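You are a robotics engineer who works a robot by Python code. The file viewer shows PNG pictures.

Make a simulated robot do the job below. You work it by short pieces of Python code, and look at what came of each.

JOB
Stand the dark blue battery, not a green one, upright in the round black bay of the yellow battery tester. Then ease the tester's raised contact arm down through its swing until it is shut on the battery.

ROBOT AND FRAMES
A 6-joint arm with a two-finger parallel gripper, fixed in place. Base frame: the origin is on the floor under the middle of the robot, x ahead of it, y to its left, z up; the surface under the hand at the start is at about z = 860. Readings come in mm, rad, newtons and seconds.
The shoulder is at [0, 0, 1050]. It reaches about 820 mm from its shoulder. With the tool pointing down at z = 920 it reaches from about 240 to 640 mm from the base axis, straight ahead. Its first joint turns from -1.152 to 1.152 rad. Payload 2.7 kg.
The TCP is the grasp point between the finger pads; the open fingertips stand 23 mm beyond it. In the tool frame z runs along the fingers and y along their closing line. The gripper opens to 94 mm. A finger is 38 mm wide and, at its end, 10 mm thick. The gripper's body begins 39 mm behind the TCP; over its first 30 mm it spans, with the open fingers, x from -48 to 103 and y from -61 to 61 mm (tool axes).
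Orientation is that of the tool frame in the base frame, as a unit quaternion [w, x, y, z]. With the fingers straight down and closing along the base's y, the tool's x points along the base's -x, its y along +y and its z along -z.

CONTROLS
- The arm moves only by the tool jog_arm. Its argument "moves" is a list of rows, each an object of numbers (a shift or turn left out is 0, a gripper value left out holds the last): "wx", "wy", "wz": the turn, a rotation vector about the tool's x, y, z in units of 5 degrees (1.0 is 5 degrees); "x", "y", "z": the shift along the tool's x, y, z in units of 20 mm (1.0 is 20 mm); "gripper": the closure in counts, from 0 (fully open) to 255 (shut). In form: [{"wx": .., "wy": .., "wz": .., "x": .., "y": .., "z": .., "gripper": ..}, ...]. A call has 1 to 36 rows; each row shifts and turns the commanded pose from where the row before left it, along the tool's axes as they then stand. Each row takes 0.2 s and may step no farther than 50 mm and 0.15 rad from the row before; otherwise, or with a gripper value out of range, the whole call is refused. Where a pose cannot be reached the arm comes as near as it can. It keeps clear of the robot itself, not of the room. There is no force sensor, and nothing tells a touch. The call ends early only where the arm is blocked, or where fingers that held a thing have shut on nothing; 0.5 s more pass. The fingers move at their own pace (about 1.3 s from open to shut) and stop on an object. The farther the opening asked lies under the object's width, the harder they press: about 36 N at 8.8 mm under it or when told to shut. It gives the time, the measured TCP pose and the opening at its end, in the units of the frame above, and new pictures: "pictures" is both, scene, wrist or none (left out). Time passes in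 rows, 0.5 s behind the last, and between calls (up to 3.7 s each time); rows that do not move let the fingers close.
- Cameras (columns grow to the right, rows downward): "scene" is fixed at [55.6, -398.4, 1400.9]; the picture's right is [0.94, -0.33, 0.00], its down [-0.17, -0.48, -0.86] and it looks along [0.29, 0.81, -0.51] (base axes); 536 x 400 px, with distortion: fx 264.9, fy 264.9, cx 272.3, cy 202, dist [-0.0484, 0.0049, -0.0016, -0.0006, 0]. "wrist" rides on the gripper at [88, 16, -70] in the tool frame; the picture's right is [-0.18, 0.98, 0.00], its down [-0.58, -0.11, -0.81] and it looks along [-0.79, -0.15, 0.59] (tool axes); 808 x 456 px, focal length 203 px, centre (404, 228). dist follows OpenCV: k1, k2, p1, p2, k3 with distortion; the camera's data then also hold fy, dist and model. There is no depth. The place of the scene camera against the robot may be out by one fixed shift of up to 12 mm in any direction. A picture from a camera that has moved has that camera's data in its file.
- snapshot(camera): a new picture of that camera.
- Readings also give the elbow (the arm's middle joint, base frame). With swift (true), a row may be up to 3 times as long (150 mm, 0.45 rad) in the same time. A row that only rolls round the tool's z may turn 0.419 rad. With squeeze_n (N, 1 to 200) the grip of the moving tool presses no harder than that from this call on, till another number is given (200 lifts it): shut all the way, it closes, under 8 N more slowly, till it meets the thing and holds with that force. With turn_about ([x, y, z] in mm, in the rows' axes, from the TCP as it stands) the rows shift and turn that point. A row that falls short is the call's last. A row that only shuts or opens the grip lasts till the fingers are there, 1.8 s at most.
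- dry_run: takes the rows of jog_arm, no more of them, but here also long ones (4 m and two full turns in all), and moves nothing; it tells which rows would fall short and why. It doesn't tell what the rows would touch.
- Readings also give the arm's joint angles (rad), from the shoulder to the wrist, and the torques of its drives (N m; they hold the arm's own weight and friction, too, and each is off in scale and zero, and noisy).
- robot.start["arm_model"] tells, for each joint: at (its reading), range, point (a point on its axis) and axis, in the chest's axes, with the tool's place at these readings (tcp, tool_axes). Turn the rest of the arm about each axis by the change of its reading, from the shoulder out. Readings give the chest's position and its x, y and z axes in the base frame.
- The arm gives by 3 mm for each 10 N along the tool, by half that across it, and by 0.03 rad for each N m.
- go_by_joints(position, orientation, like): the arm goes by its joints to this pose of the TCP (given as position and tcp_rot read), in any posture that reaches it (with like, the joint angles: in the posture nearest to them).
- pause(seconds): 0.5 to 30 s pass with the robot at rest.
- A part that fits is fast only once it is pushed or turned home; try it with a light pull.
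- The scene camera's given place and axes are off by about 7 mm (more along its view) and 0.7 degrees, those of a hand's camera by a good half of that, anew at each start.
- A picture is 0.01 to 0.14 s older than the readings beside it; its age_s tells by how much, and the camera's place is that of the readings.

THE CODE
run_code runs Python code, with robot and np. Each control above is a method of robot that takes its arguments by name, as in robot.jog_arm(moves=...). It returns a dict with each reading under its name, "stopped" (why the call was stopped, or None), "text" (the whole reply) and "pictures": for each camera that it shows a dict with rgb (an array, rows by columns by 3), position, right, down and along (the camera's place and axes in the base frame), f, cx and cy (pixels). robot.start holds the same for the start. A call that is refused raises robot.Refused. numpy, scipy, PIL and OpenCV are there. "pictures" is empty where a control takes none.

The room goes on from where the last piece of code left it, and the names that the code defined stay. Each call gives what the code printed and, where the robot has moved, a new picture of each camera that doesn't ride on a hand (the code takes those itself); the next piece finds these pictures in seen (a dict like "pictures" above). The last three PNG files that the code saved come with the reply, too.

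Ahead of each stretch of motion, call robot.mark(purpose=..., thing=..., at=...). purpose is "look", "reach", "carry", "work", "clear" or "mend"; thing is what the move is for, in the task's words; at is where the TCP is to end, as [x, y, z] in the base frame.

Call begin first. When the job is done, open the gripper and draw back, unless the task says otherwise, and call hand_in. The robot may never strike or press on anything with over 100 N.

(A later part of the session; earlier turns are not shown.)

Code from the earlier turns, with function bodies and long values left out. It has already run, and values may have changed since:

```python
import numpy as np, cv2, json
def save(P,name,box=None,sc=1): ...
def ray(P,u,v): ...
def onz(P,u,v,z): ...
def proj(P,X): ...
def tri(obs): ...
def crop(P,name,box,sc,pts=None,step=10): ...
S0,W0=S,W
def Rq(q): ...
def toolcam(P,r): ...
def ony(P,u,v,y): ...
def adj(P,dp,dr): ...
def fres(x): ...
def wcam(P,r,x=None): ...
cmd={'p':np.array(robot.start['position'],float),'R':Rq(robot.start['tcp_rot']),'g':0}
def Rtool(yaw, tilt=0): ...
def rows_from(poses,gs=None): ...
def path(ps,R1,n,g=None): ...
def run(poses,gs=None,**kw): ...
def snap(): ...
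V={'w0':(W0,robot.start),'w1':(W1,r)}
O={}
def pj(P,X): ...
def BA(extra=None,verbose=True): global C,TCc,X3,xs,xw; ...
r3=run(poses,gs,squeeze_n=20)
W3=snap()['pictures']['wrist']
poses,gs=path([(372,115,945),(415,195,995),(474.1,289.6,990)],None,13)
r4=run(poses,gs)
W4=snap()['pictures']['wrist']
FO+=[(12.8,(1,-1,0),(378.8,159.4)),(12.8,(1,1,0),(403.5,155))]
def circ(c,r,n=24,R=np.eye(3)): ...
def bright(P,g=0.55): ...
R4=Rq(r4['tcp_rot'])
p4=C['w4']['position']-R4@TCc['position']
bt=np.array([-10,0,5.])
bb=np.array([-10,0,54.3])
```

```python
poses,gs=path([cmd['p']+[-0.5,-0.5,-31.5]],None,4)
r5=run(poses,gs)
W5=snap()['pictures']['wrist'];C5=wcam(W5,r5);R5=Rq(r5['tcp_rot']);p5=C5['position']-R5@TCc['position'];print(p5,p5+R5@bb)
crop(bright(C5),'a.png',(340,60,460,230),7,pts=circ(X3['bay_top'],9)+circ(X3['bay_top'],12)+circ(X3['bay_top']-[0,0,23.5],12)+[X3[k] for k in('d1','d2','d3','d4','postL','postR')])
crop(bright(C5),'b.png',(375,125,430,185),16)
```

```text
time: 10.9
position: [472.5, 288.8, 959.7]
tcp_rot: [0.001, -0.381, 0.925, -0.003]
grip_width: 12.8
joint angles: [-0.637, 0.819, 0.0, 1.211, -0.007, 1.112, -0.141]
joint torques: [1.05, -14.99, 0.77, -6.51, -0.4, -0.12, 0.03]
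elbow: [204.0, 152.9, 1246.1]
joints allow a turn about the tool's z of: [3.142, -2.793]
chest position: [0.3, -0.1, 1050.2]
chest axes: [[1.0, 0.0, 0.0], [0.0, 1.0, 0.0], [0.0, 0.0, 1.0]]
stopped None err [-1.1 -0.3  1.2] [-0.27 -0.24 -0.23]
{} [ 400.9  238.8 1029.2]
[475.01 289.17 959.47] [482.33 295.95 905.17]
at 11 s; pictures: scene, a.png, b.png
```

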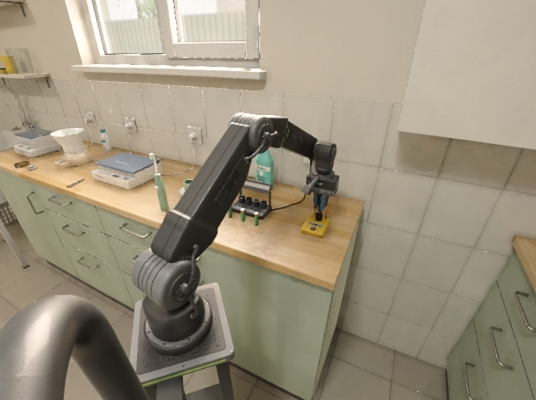

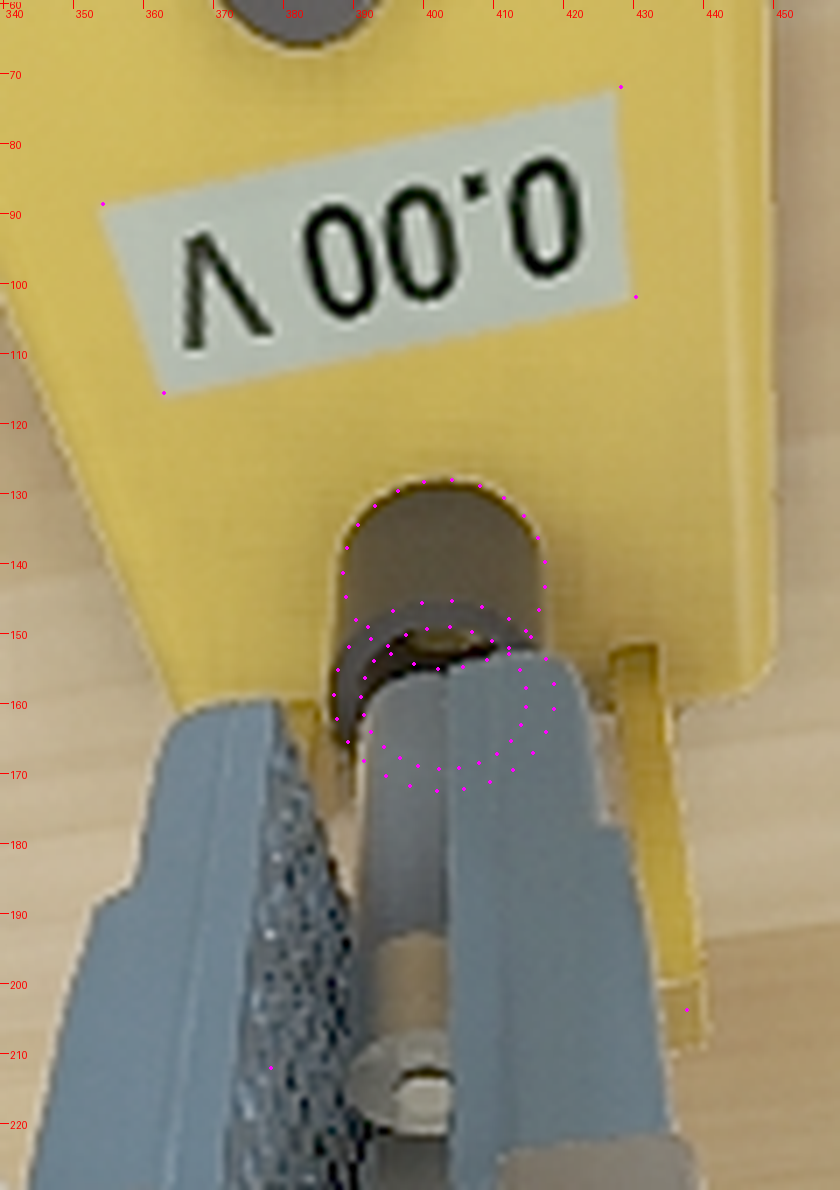

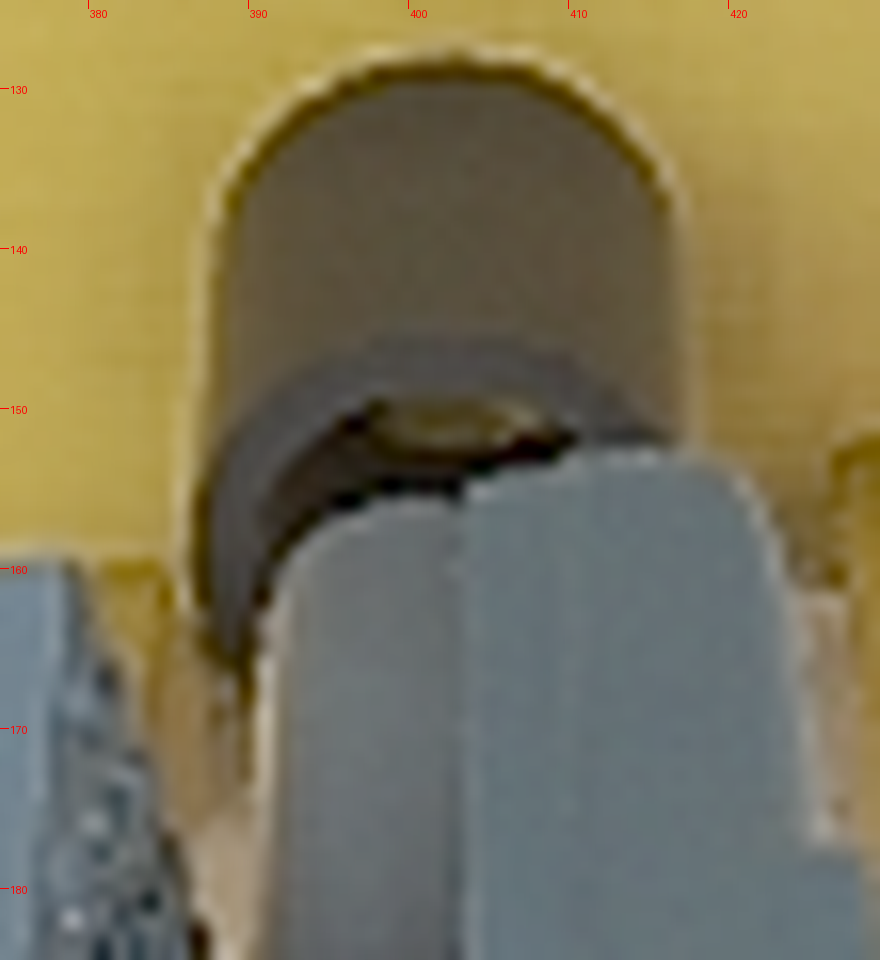

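```python
p=cmd['p']+[-0.8,0.15,0]
poses,gs=path([[p[0],p[1],954],[p[0],p[1],931.8]],None,7)
r6=run(poses,gs)
W6=snap()['pictures']['wrist'];C6=wcam(W6,r6);R6=Rq(r6['tcp_rot']);p6=C6['position']-R6@TCc['position'];print(p6,p6+R6@bb)
crop(bright(C6),'a.png',(330,70,470,255),6,pts=circ(X3['bay_top']-[0,0,23.5],12)+circ(p6+R6@bt,7,24,R6)+[X3[k] for k in('d1','d2','d3','d4','postL','postR')])
crop(r6['pictures']['scene'],'b.png',(290,170,350,245),12)
```

```text
time: 12.8
position: [472.5, 289.0, 930.5]
tcp_rot: [0.001, -0.381, 0.925, -0.003]
grip_width: 12.8
joint angles: [-0.639, 0.857, 0.0, 1.236, -0.007, 1.049, -0.14]
joint torques: [1.1, -14.57, 1.11, -6.91, -0.36, 0.04, 0.01]
elbow: [210.2, 154.4, 1239.8]
joints allow a turn about the tool's z of: [3.142, -2.793]
chest position: [0.3, -0.1, 1050.2]
chest axes: [[1.0, 0.0, 0.0], [0.0, 1.0, 0.0], [0.0, 0.0, 1.0]]
stopped None err [-0.3  -0.25 -1.3 ] [-0.27 -0.24 -0.23]
{} [ 398.4  239.  1000.1]
[472.51 289.37 930.37] [479.83 296.15 876.07]
at 13 s; pictures: scene, a.png, b.png
```

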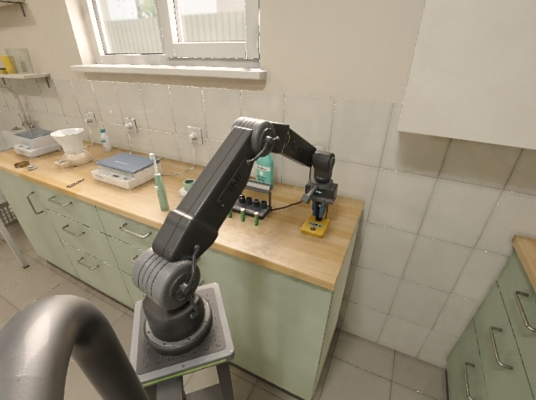

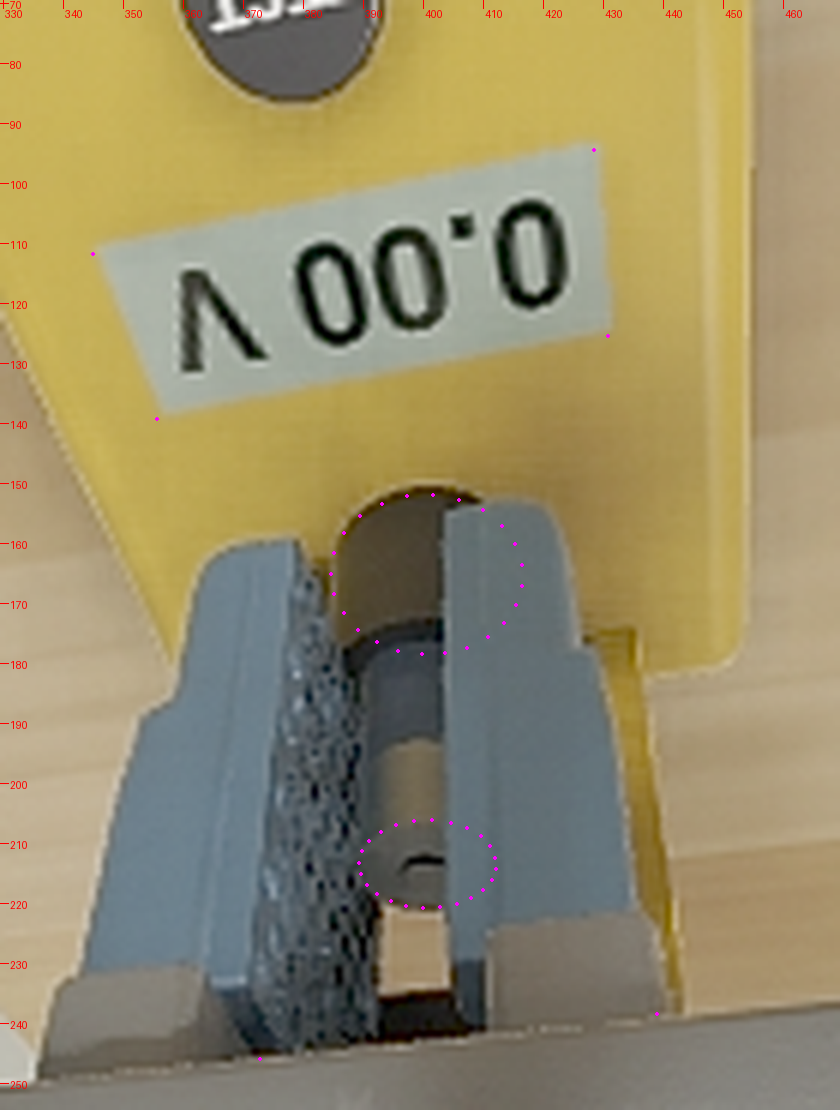

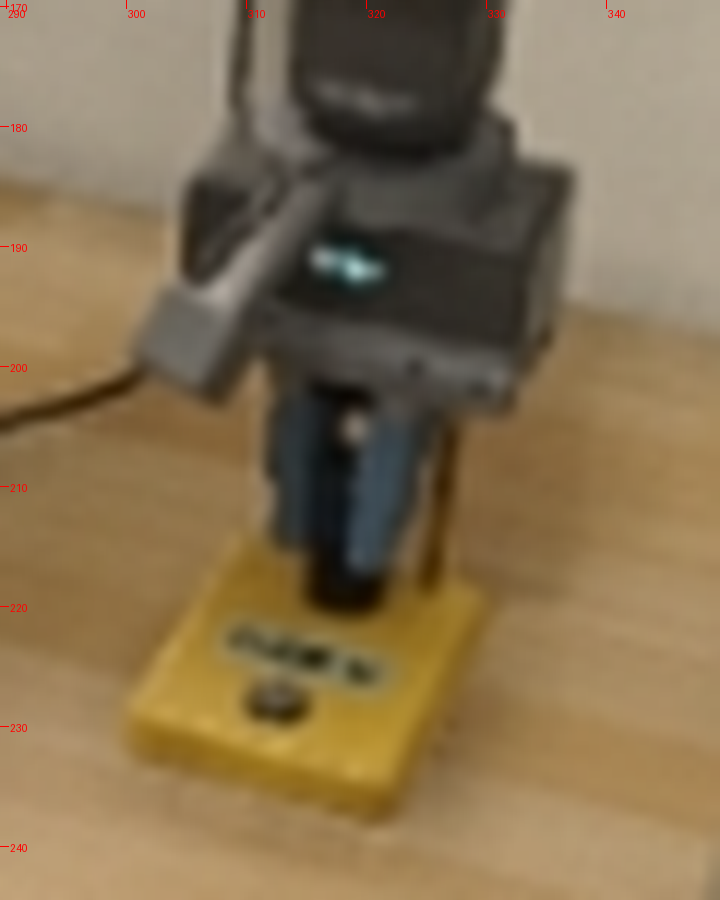

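```python
robot.mark(purpose='clear',thing='dark blue battery',at=[477,293,1000])
p0=(cmd['p'].copy(),cmd['R'].copy())
poses,gs=path([cmd['p']+[0,0,35],cmd['p']+[4,4,68]],None,5)
poses=[p0]+poses;gs=[185]*len(poses)
r7=run(poses,gs)
W7=snap()['pictures']['wrist'];V['w7']=(W7,r7);C7=wcam(W7,r7)
crop(bright(C7,.7),'a.png',(345,35,455,240),7,pts=list(X3.values()))
crop(r7['pictures']['scene'],'b.png',(290,170,350,245),12)
```

```text
time: 14.8
position: [477.4, 293.3, 1000.6]
tcp_rot: [0.001, -0.381, 0.925, -0.003]
grip_width: 25.5
joint angles: [-0.639, 0.789, 0.0, 1.133, -0.007, 1.218, -0.141]
joint torques: [1.06, -13.94, 1.35, -6.97, -0.37, 0.08, 0.03]
elbow: [200.4, 147.6, 1255.3]
joints allow a turn about the tool's z of: [3.142, -2.793]
chest position: [0.3, -0.1, 1050.2]
chest axes: [[1.0, 0.0, 0.0], [0.0, 1.0, 0.0], [0.0, 0.0, 1.0]]
stopped None err [0.6  0.05 0.8 ] [-0.27 -0.24 -0.23]
{} [ 402.   243.  1068.7]
at 15 s; pictures: scene, a.png, b.png
```

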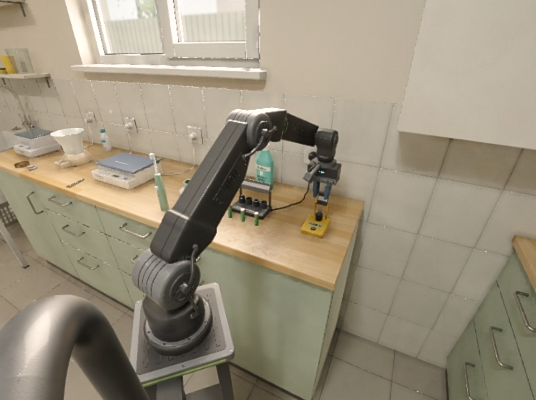

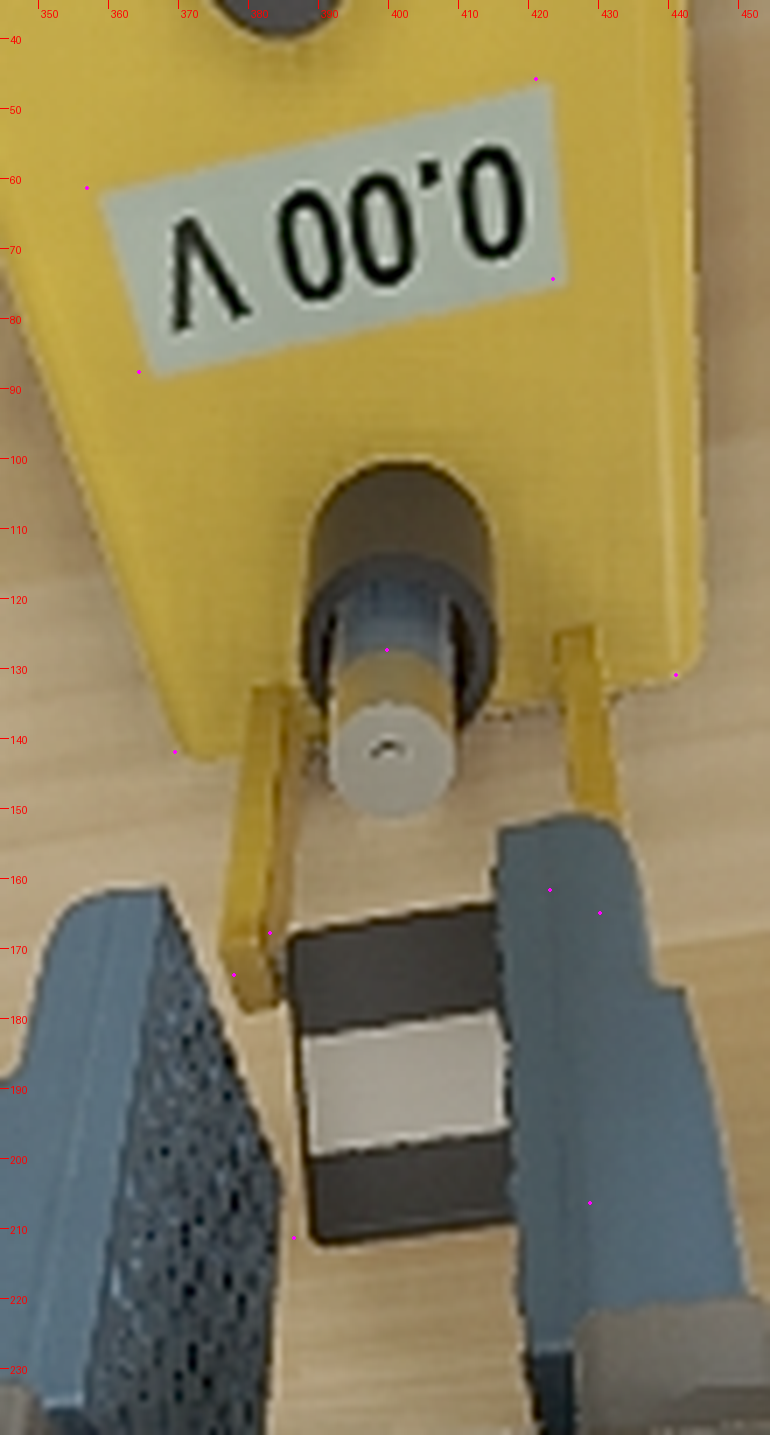

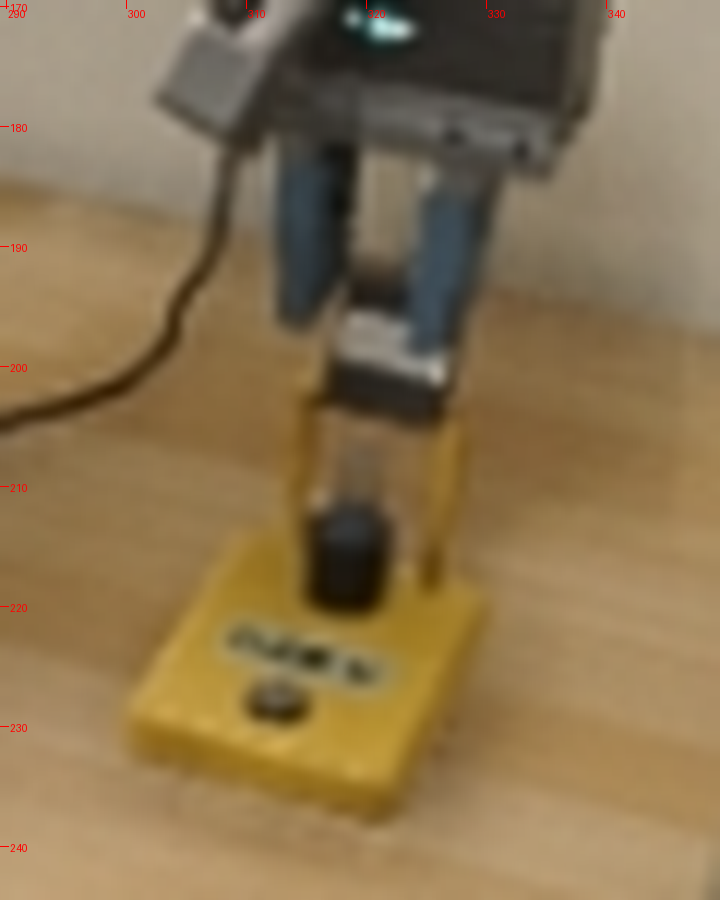

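```python
for k,uv in dict(bay_top=(401.4,128),d1=(423.3,46.2),d2=(425.7,75.2),d3=(366.3,88.5),d4=(358.7,62),postR=(380.3,173.8),armBR=(385.3,167.8),armTR=(388.7,212.6)).items(): O[k]['w7']=uv
O['st1']={'w0':(407.8,199.5),'w7':(387.6,182.6),'w1':(423.3,239.5)};O['st2']={'w0':(410.8,205),'w7':(388.8,199.8)}
V['w5']=(W5,r5);V['w6']=(W6,r6)
for k,uv in dict(d1=(427.6,72.2),d2=(429.7,102.3),d3=(362.3,116.3),d4=(353.7,89),postL=(437,204.5)).items(): O[k]['w5']=uv
for k,uv in dict(d1=(429.4,93),d2=(431.6,124.2),d3=(356.4,138.5),d4=(345.7,110.6)).items(): O[k]['w6']=uv
BA(verbose=False)
B=X3['bay_top'].copy();tv=(X3['d1']+X3['d2']-X3['d3']-X3['d4']);tv[2]=0;tv/=np.linalg.norm(tv);sv=np.array([tv[1],-tv[0],0]);print(B,sv,np.degrees(np.arctan2(sv[1],sv[0])))
st=lambda X:np.array([(X-B)@sv,(X-B)@tv,X[2]])
wd=lambda s,t,z:np.array([B[0],B[1],0])+s*sv+t*tv+[0,0,z]
for k in ('d1','d2','d3','d4','postL','postR','armBL','armBR','armTL','armTR','st1','st2','BL','BR','FL','FR'):print(k,st(X3[k]))
for z in (924,926,928):print('bat',st(onz(C['w7'],400.5,143,z)))
for uv in[(379,168.5),(381,179)]:print('post',st(onz(C['w7'],*uv,933.5)))
# arm's lower edge from two wrist heights
for v,uv in (('w4',(387.5,177.5)),('w6',(398,235)),('w7',(400,165.4))):print(v,[st(onz(C[v],*uv,z)) for z in (927,930,933)])
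for v,uv in (('w4',(398,222.7)),('w7',(402,211))):print(v,[st(onz(C[v],*uv,z)) for z in (960,963)])
crop(bright(W0,.7),'a.png',(392,160,432,215),18)
```

```text
wrist [-4.01  2.93 -5.38] [-0.26 -0.46 -0.01] [ 17.91  23.1  -27.23] scene [ 6.72 15.77 -0.17] [-0.1  -0.62 -0.15] cost 32.64455659041705
w0 [-0.1   0.14  0.  ] [ 0.  -0.   0.1]
w1 [ 0.22 -0.22  1.28] [ 0.07 -0.06  0.11]
w2 [-0.23  0.4  -0.66] [-0.05  0.04 -0.17]
w4 [-0.13 -0.07 -0.09] [-0.01  0.02 -0.  ]
w7 [ 0.32 -0.88 -0.26] [-0.09 -0.03 -0.03]
w5 [-0.44  0.32 -0.16] [0.03 0.05 0.02]
w6 [0.34 0.07 0.31] [ 0.01 -0.03 -0.01]
[480.66 296.69 901.26] [0.71 0.71 0.  ] 44.90202619362993
d1 [-44.91  25.03 878.38]
d2 [-26.72  24.91 877.61]
d3 [-26.62 -25.27 877.84]
d4 [-45.01 -24.59 878.96]
postL [ 19.23  22.19 933.24]
postR [ 19.05 -22.25 933.79]
armBL [ 17.12  16.74 929.83]
armBR [ 16.59 -17.31 930.03]
armTL [ 37.58  17.44 961.79]
armTR [ 37.12 -17.88 962.87]
st1 [ 22.07 -15.96 942.87]
st2 [ 30.89 -16.58 954.2 ]
BL [ 24.93  37.14 874.79]
BR [ 24.76 -38.52 871.72]
FL [-77.42  36.93 874.66]
FR [-76.33 -38.52 873.15]
bat [ -0.03  -0.56 924.  ]
bat [ -1.23  -0.29 926.  ]
bat [ -2.43  -0.02 928.  ]
post [ 13.68 -21.69 933.5 ]
post [ 24.93 -23.16 933.5 ]
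w4 [array([ 18.38, -15.76, 927.  ]), array([ 15.95, -14.99, 930.  ]), array([ 13.52, -14.21, 933.  ])]
w6 [array([ 20.2,  -5.9, 927. ]), array([ 15.83,  -4.91, 930.  ]), array([ 11.45,  -3.93, 933.  ])]
w7 [array([ 18.69,  -4.78, 927.  ]), array([ 16.47,  -4.28, 930.  ]), array([ 14.25,  -3.78, 933.  ])]
w4 [array([ 40.72, -10.7 , 960.  ]), array([ 36.89,  -9.82, 963.  ])]
w7 [array([ 40.63,  -7.09, 960.  ]), array([ 37.19,  -6.39, 963.  ])]
at 15 s; pictures: a.png
```

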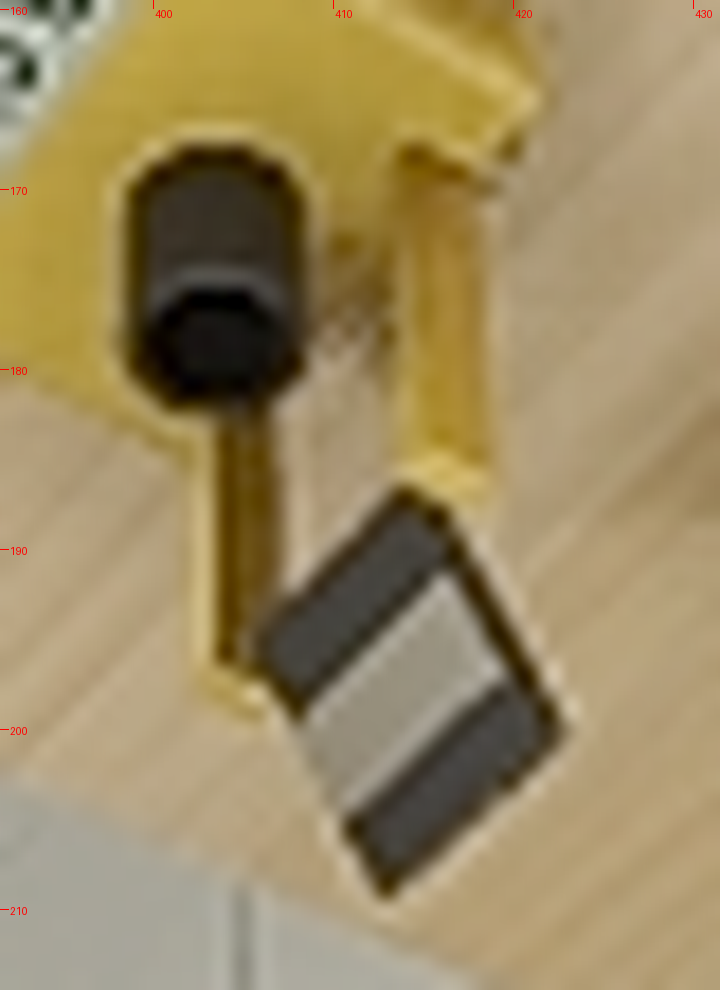

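```python
H=np.array([19.1,928.8])
def poseE(s,z,tilt=0):
    R=Rtool(45,tilt);return wd(s,0,z)-R@np.array([18,0,23.]),R
pA,RA=poseE(49,949)
robot.mark(purpose='reach',thing="tester's raised contact arm",at=[float(round(v)) for v in pA])
poses,gs=path([poseE(35,978)[0],poseE(49.5,972)[0],poseE(51,960)[0],pA],RA,8,255)
gs=[220]+[255]*7
print(np.array([st(p+R@np.array([18,0,23.])) for p,R in poses]))
print(robot.dry_run(moves=rows_from(poses,gs))['text'])
r8=run(poses,gs)
W8=snap()['pictures']['wrist'];C8=wcam(W8,r8)
crop(bright(C8,.7),'a.png',(335,30,455,200),7,pts=list(X3.values()))
crop(r8['pictures']['scene'],'b.png',(290,170,350,245),12)
```

```text
[[-16.26   0.21 977.16]
 [ -4.57   0.14 977.6 ]
 [ 10.03   0.07 977.9 ]
 [ 25.79   0.02 977.99]
 [ 42.22  -0.   976.64]
 [ 50.48   0.   967.39]
 [ 50.62   0.   955.45]
 [ 49.    -0.   949.  ]]
every row is in reach
time: 16.9
position: [528.8, 344.3, 973.2]
tcp_rot: [0.003, -0.381, 0.924, 0.0]
grip_width: 0.0
joint angles: [-0.654, 1.176, 0.0, 0.487, -0.002, 1.473, -0.127]
joint torques: [0.93, -16.44, 0.97, -7.56, -0.43, 0.12, 0.02]
elbow: [242.7, 186.0, 1143.6]
joints allow a turn about the tool's z of: [3.142, -2.793]
chest position: [0.3, -0.1, 1050.2]
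chest axes: [[1.0, 0.0, 0.0], [0.0, 1.0, 0.0], [0.0, 0.0, 1.0]]
stopped None err [0.7 0.3 1.2] [ 0.13 -0.32 -0.18]
{} [ 454.   292.  1042.4]
at 17 s; pictures: scene, a.png, b.png
```

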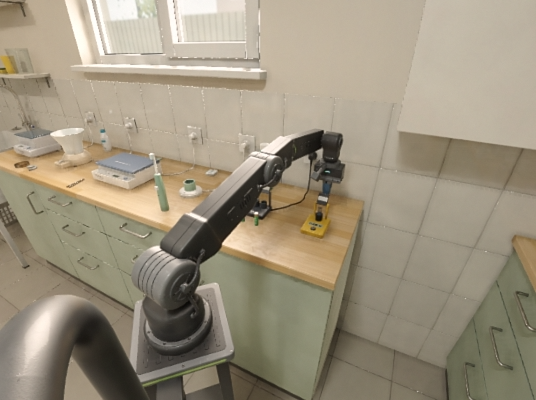

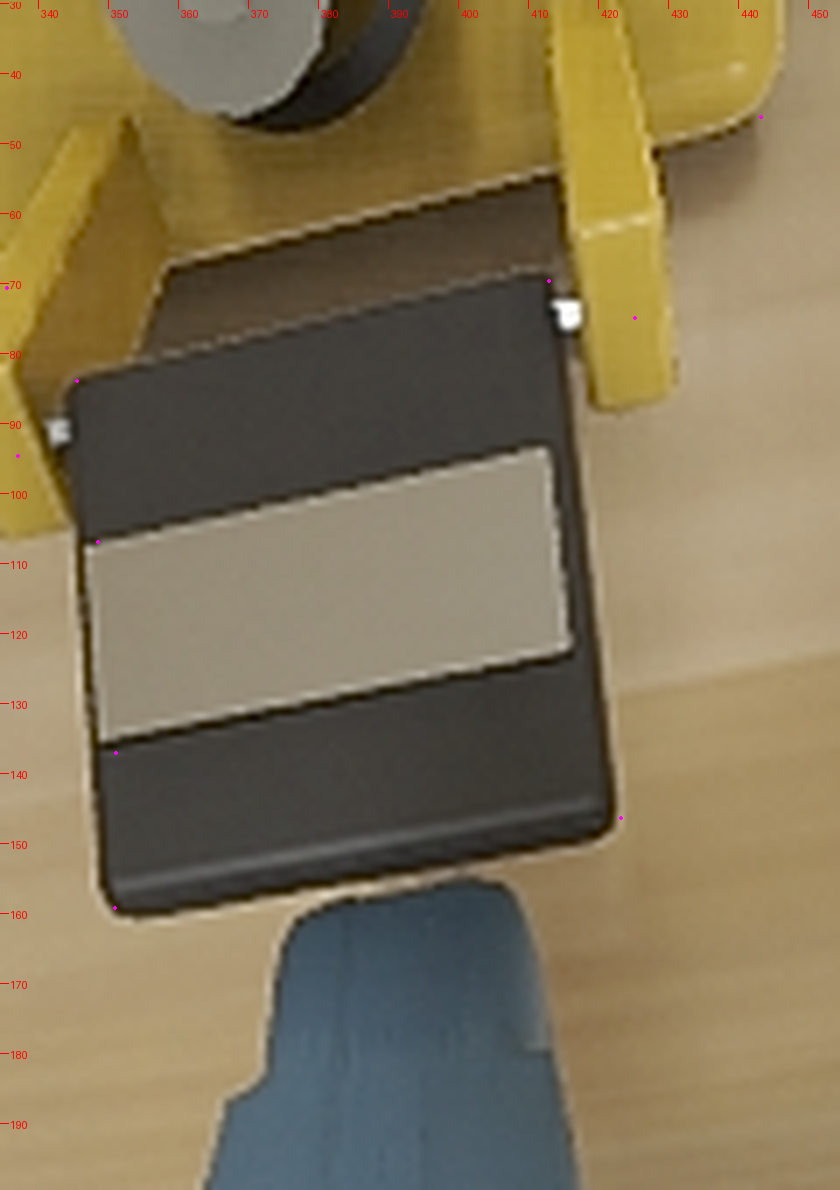

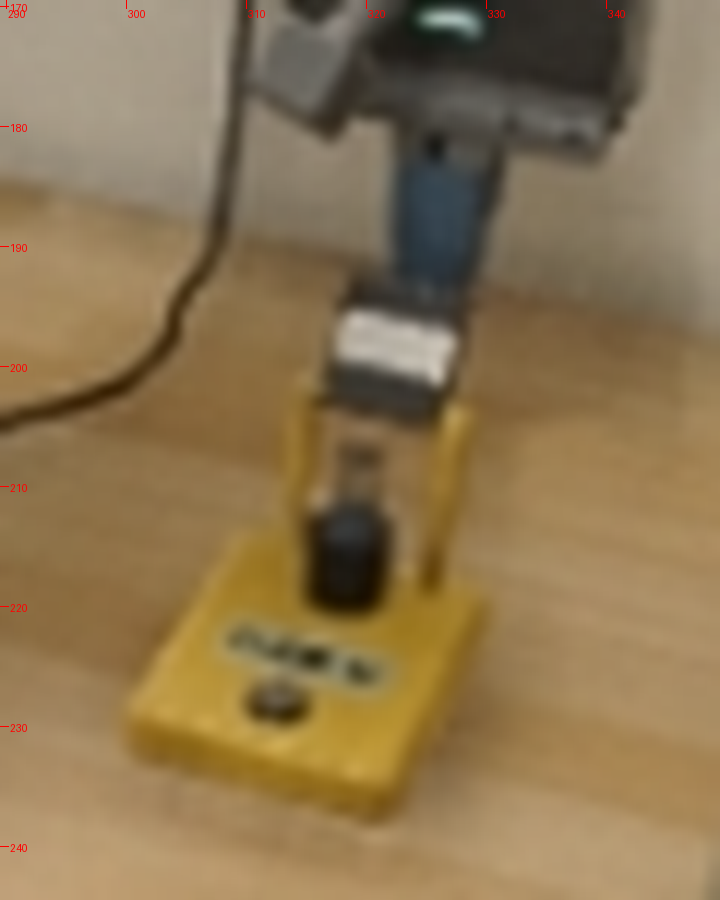

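```python
for z in (927,929,931):print(st(onz(C8,415.3,74.3,z)),st(onz(C8,342.8,91,z)))
for z in (958,960,962):print(st(onz(C8,385,150,z)),st(onz(C8,385,155.5,z)))
def E(th):
    a=np.radians(th);d=np.array([-np.cos(a),np.sin(a)]);m=np.array([np.sin(a),np.cos(a)])
    e=H+38*d+2.7*m-[0,10] if th>=90 else H+28*d+2.7*m
    return poseE(*e,tilt=float(np.clip((75-th)/75,0,1)*9))
robot.mark(purpose='work',thing="tester's raised contact arm",at=[float(round(v)) for v in E(0)[0]])
poses=[poseE(46,949)]+[E(t) for t in (124,118,112,106,100,94,88,83)]
print(np.array([st(p+R@np.array([18,0,23.])) for p,R in poses]))
r9=run(poses)
W9=snap()['pictures']['wrist'];C9=wcam(W9,r9)
crop(bright(C9,.7),'a.png',(325,10,465,210),6,pts=[X3[k] for k in('d1','d2','d3','d4','postL','postR','BL','BR')])
crop(r9['pictures']['scene'],'b.png',(290,170,350,245),12)
```

```text
[ 20.08  17.56 927.  ] [ 20.2  -20.91 927.  ]
[ 19.44  17.57 929.  ] [ 19.57 -20.26 929.  ]
[ 18.81  17.59 931.  ] [ 18.93 -19.61 931.  ]
[ 38.43  -1.35 958.  ] [ 41.45  -2.17 958.  ]
[ 37.17  -0.91 960.  ] [ 40.12  -1.71 960.  ]
[ 35.91  -0.47 962.  ] [ 38.79  -1.25 962.  ]
[[ 46.     0.   949.  ]
 [ 42.59  -0.   948.79]
 [ 39.32  -0.   951.08]
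 [ 35.84  -0.   953.02]
 [ 32.17  -0.   954.58]
 [ 28.36  -0.   955.75]
 [ 24.44   0.   956.52]
 [ 20.82  -0.   956.88]
 [ 18.37  -0.   956.92]]
time: 19.1
position: [506.5, 321.5, 981.3]
tcp_rot: [0.002, -0.381, 0.924, -0.001]
grip_width: 0.0
joint angles: [-0.646, 0.97, 0.0, 0.862, -0.002, 1.306, -0.134]
joint torques: [0.75, -16.32, 1.18, -6.94, -0.35, 0.01, 0.0]
elbow: [224.2, 167.3, 1207.5]
joints allow a turn about the tool's z of: [3.142, -2.793]
chest position: [0.3, -0.1, 1050.2]
chest axes: [[1.0, 0.0, 0.0], [0.0, 1.0, 0.0], [0.0, 0.0, 1.0]]
stopped None err [ 0.1  -0.88  1.38] [-0.02 -0.26 -0.18]
{} [ 431.5  269.1 1049.8]
at 19 s; pictures: scene, a.png, b.png
```

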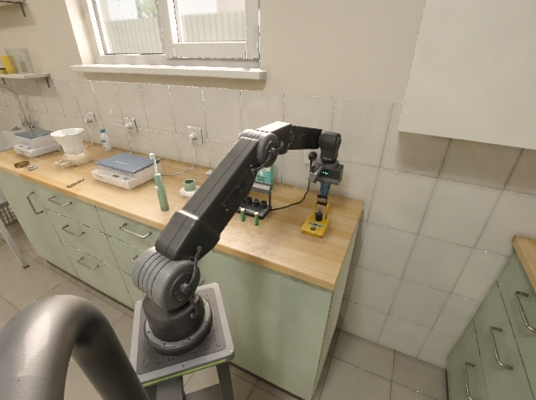

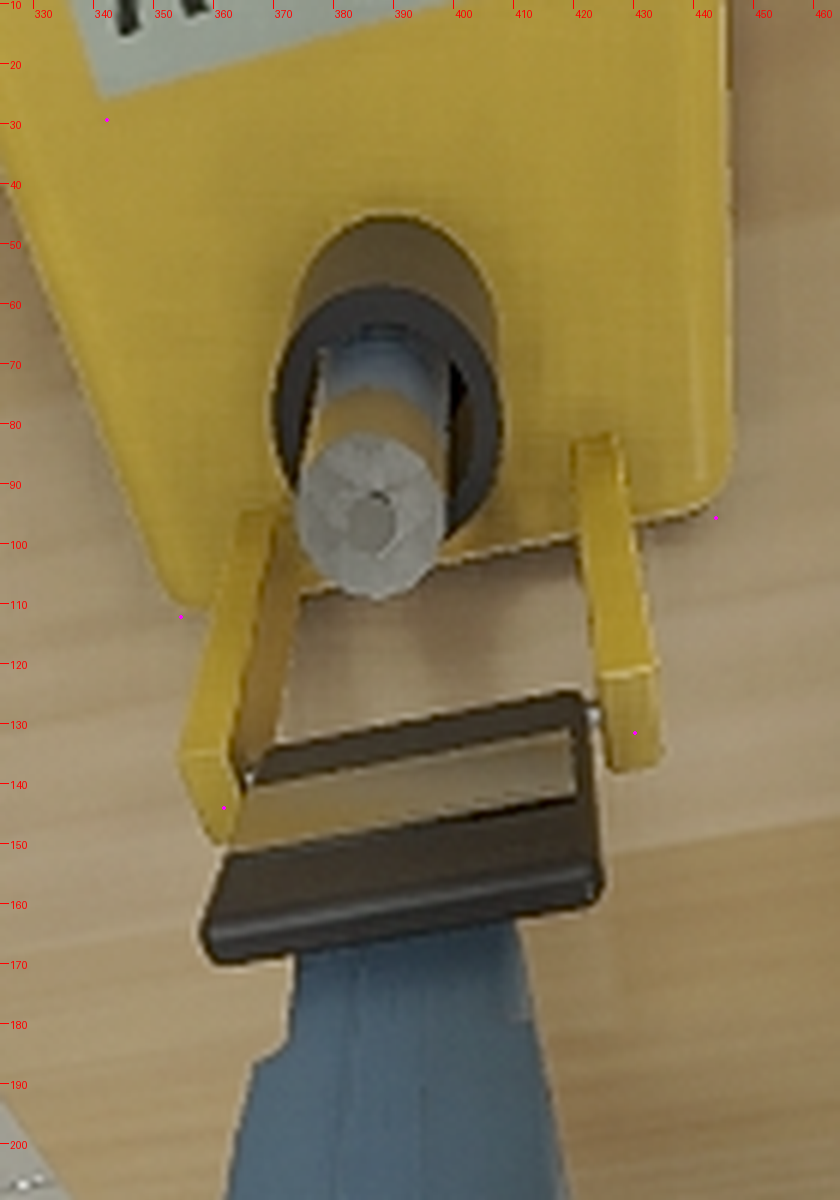

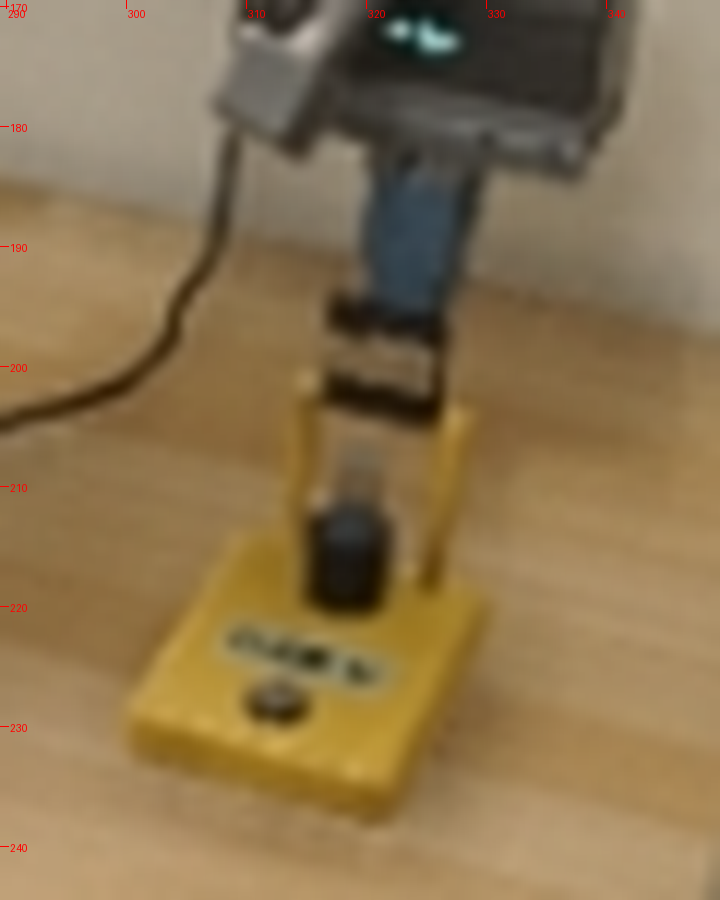

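```python
poses=[E(t) for t in (79,73,66,59,52,45,38,31,25,19,14,10)]
r10=run(poses)
W10=snap()['pictures']['wrist'];C10=wcam(W10,r10)
def armpts(th,L=37.5,h=2.7):
    a=np.radians(th);d=np.array([-np.cos(a),np.sin(a)]);m=np.array([np.sin(a),np.cos(a)])
    return [wd((H+l*d+k*m)[0],t,(H+l*d+k*m)[1]) for l in (0,L) for k in(-h,h) for t in(-17.5,17.5)]
crop(bright(C10,.7),'a.png',(325,40,475,230),6,pts=[X3[k] for k in('d1','d2','d3','d4','postL','postR','BL','BR')]+armpts(10))
crop(r10['pictures']['scene'],'b.png',(290,170,350,245),12)
```

```text
time: 21.8
position: [485.8, 299.9, 962.2]
tcp_rot: [0.064, -0.38, 0.922, 0.024]
grip_width: 0.0
joint angles: [-0.634, 0.798, 0.0, 1.246, 0.017, 0.962, -0.157]
joint torques: [0.0, -13.15, 1.17, -5.09, -0.16, 0.04, 0.09]
elbow: [197.3, 146.5, 1254.8]
joints allow a turn about the tool's z of: [3.142, -2.793]
chest position: [0.3, -0.1, 1050.2]
chest axes: [[1.0, 0.0, 0.0], [0.0, 1.0, 0.0], [0.0, 0.0, 1.0]]
stopped None err [ 0.4  -1.54  0.65] [-0.15 -0.2  -0.22]
{} [ 406.4  242.9 1018. ]
at 22 s; pictures: scene, a.png, b.png
```

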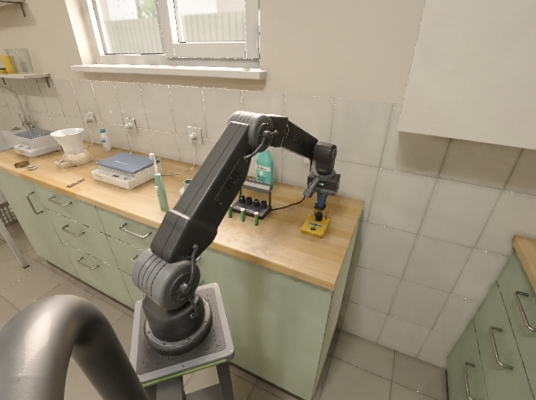

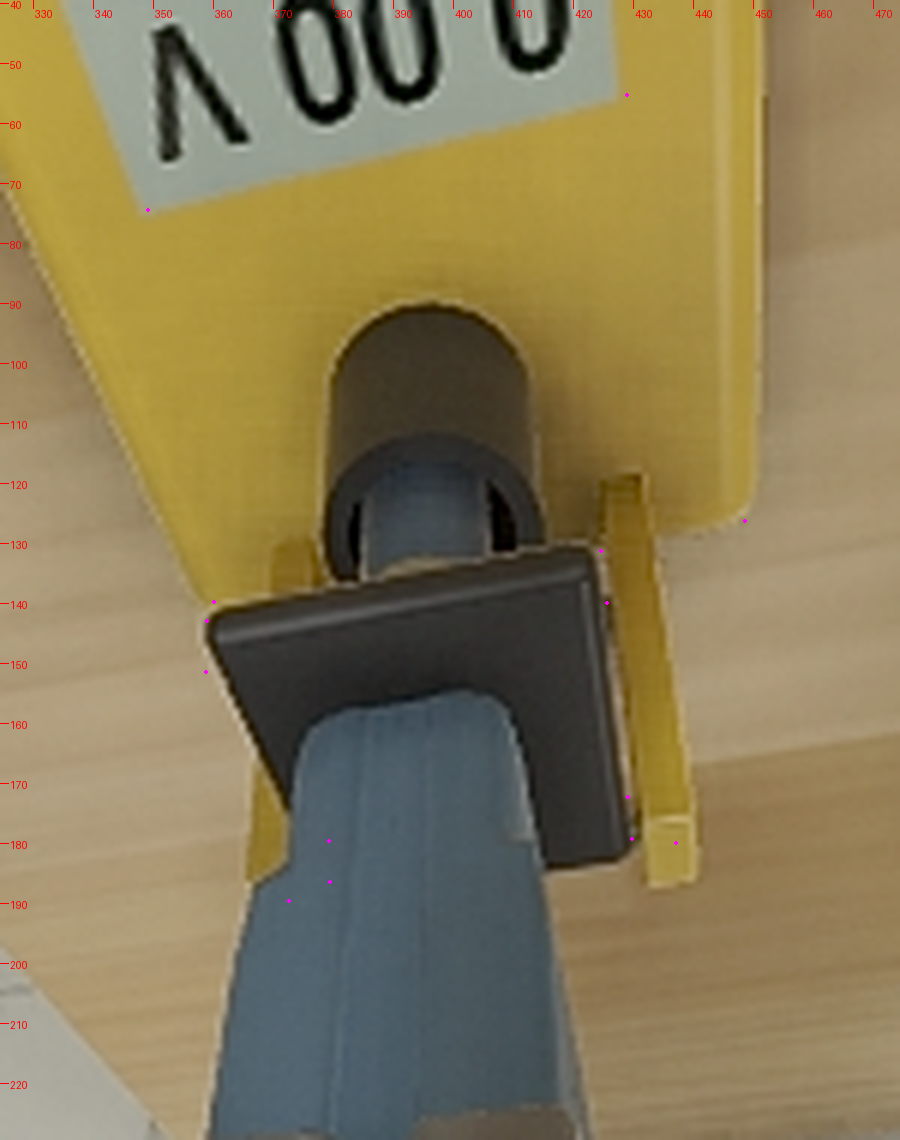

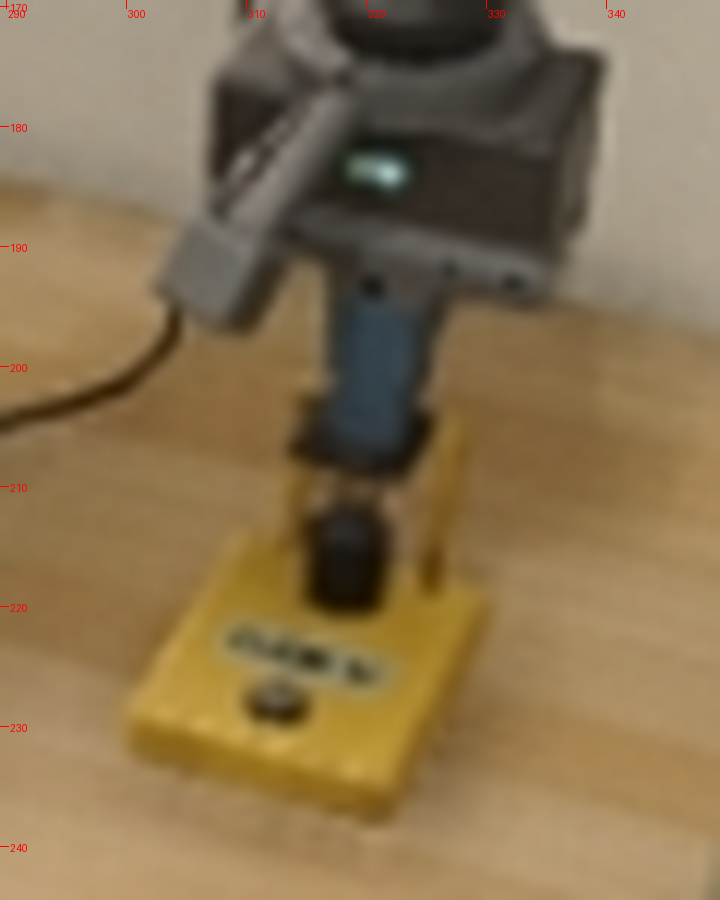

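```python
poses=[E(t) for t in (6,2,-1,-3)]
r11=run(poses)
W11=snap()['pictures']['wrist'];C11=wcam(W11,r11)
crop(bright(C11,.7),'a.png',(325,15,475,230),6,pts=[X3[k] for k in('d1','d2','d3','d4','postL','postR','BL','BR')]+armpts(0))
crop(r11['pictures']['scene'],'b.png',(290,170,350,245),12)
```

```text
time: 22.7
position: [485.4, 299.4, 962.3]
tcp_rot: [0.074, -0.38, 0.921, 0.029]
grip_width: 0.0
joint angles: [-0.632, 0.785, 0.0, 1.271, 0.026, 0.929, -0.168]
joint torques: [0.96, -8.3, 1.2, -1.63, -0.01, 0.14, 0.06]
elbow: [200.7, 143.7, 1256.5]
joints allow a turn about the tool's z of: [3.142, -2.793]
chest position: [0.2, -0.2, 1050.2]
chest axes: [[1.0, 0.0, 0.0001], [0.0, 1.0, 0.0001], [-0.0001, -0.0001, 1.0]]
stopped None err [ 1.09 -0.96  6.74] [-0.03 -0.2  -0.17]
{} [ 404.   241.3 1016.1]
at 23 s; pictures: scene, a.png, b.png
```

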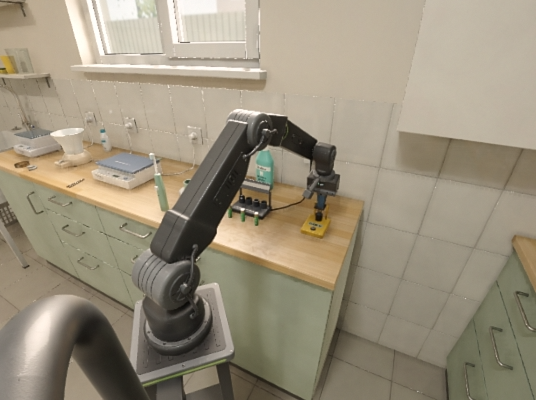

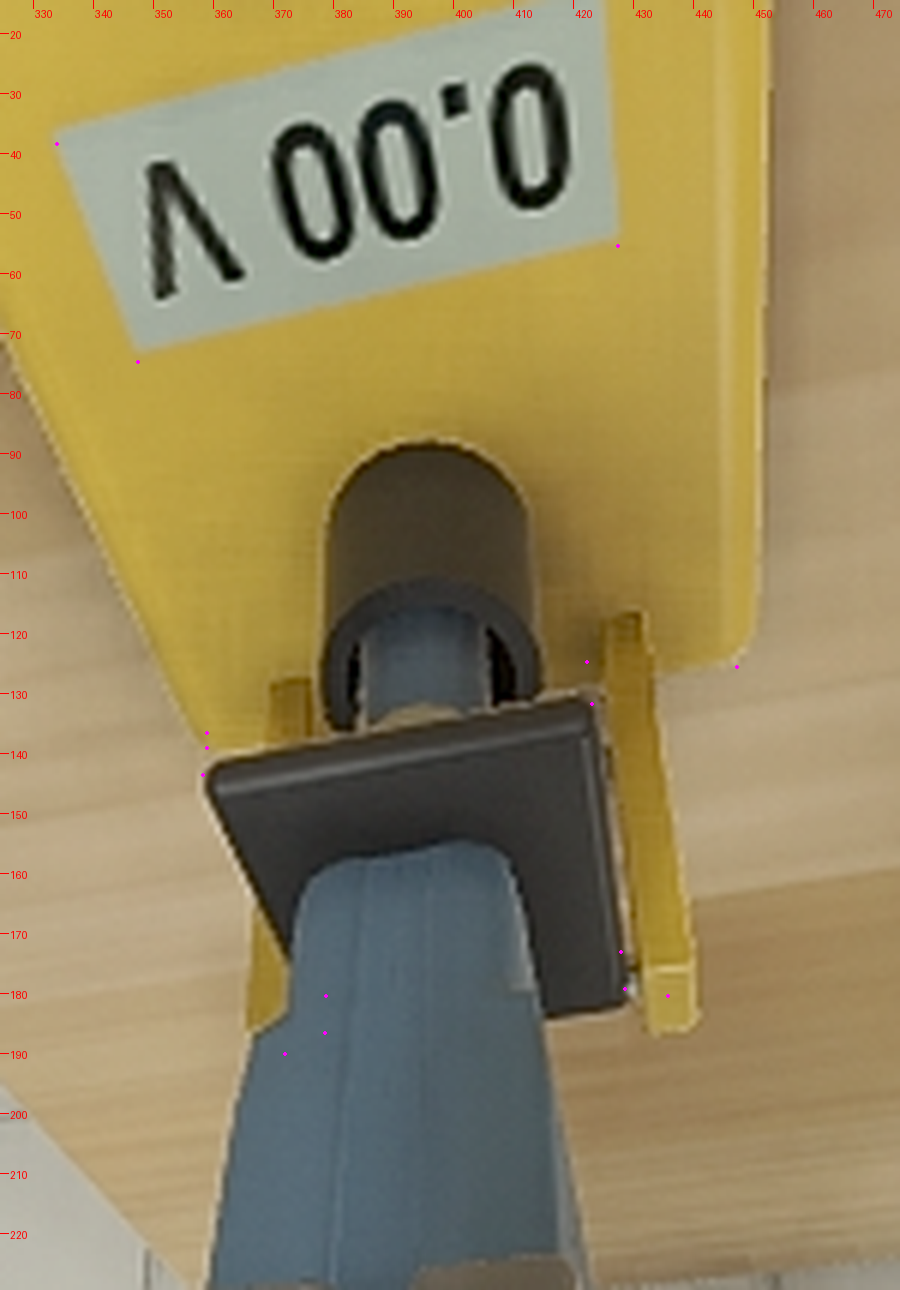

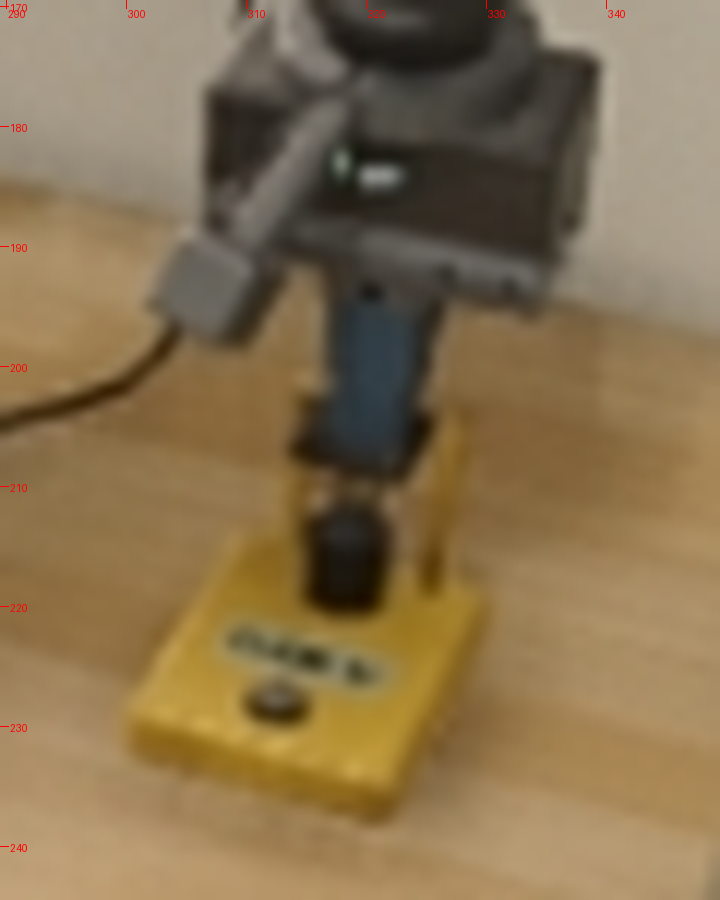

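```python
crop(bright(C11,.6),'a.png',(350,105,450,195),12)
crop(bright(C9,.6),'b.png',(348,72,445,175),12)
crop(bright(C8,.6),'c.png',(318,0,440,170),8)
```

```text
at 23 s; pictures: a.png, b.png, c.png
```

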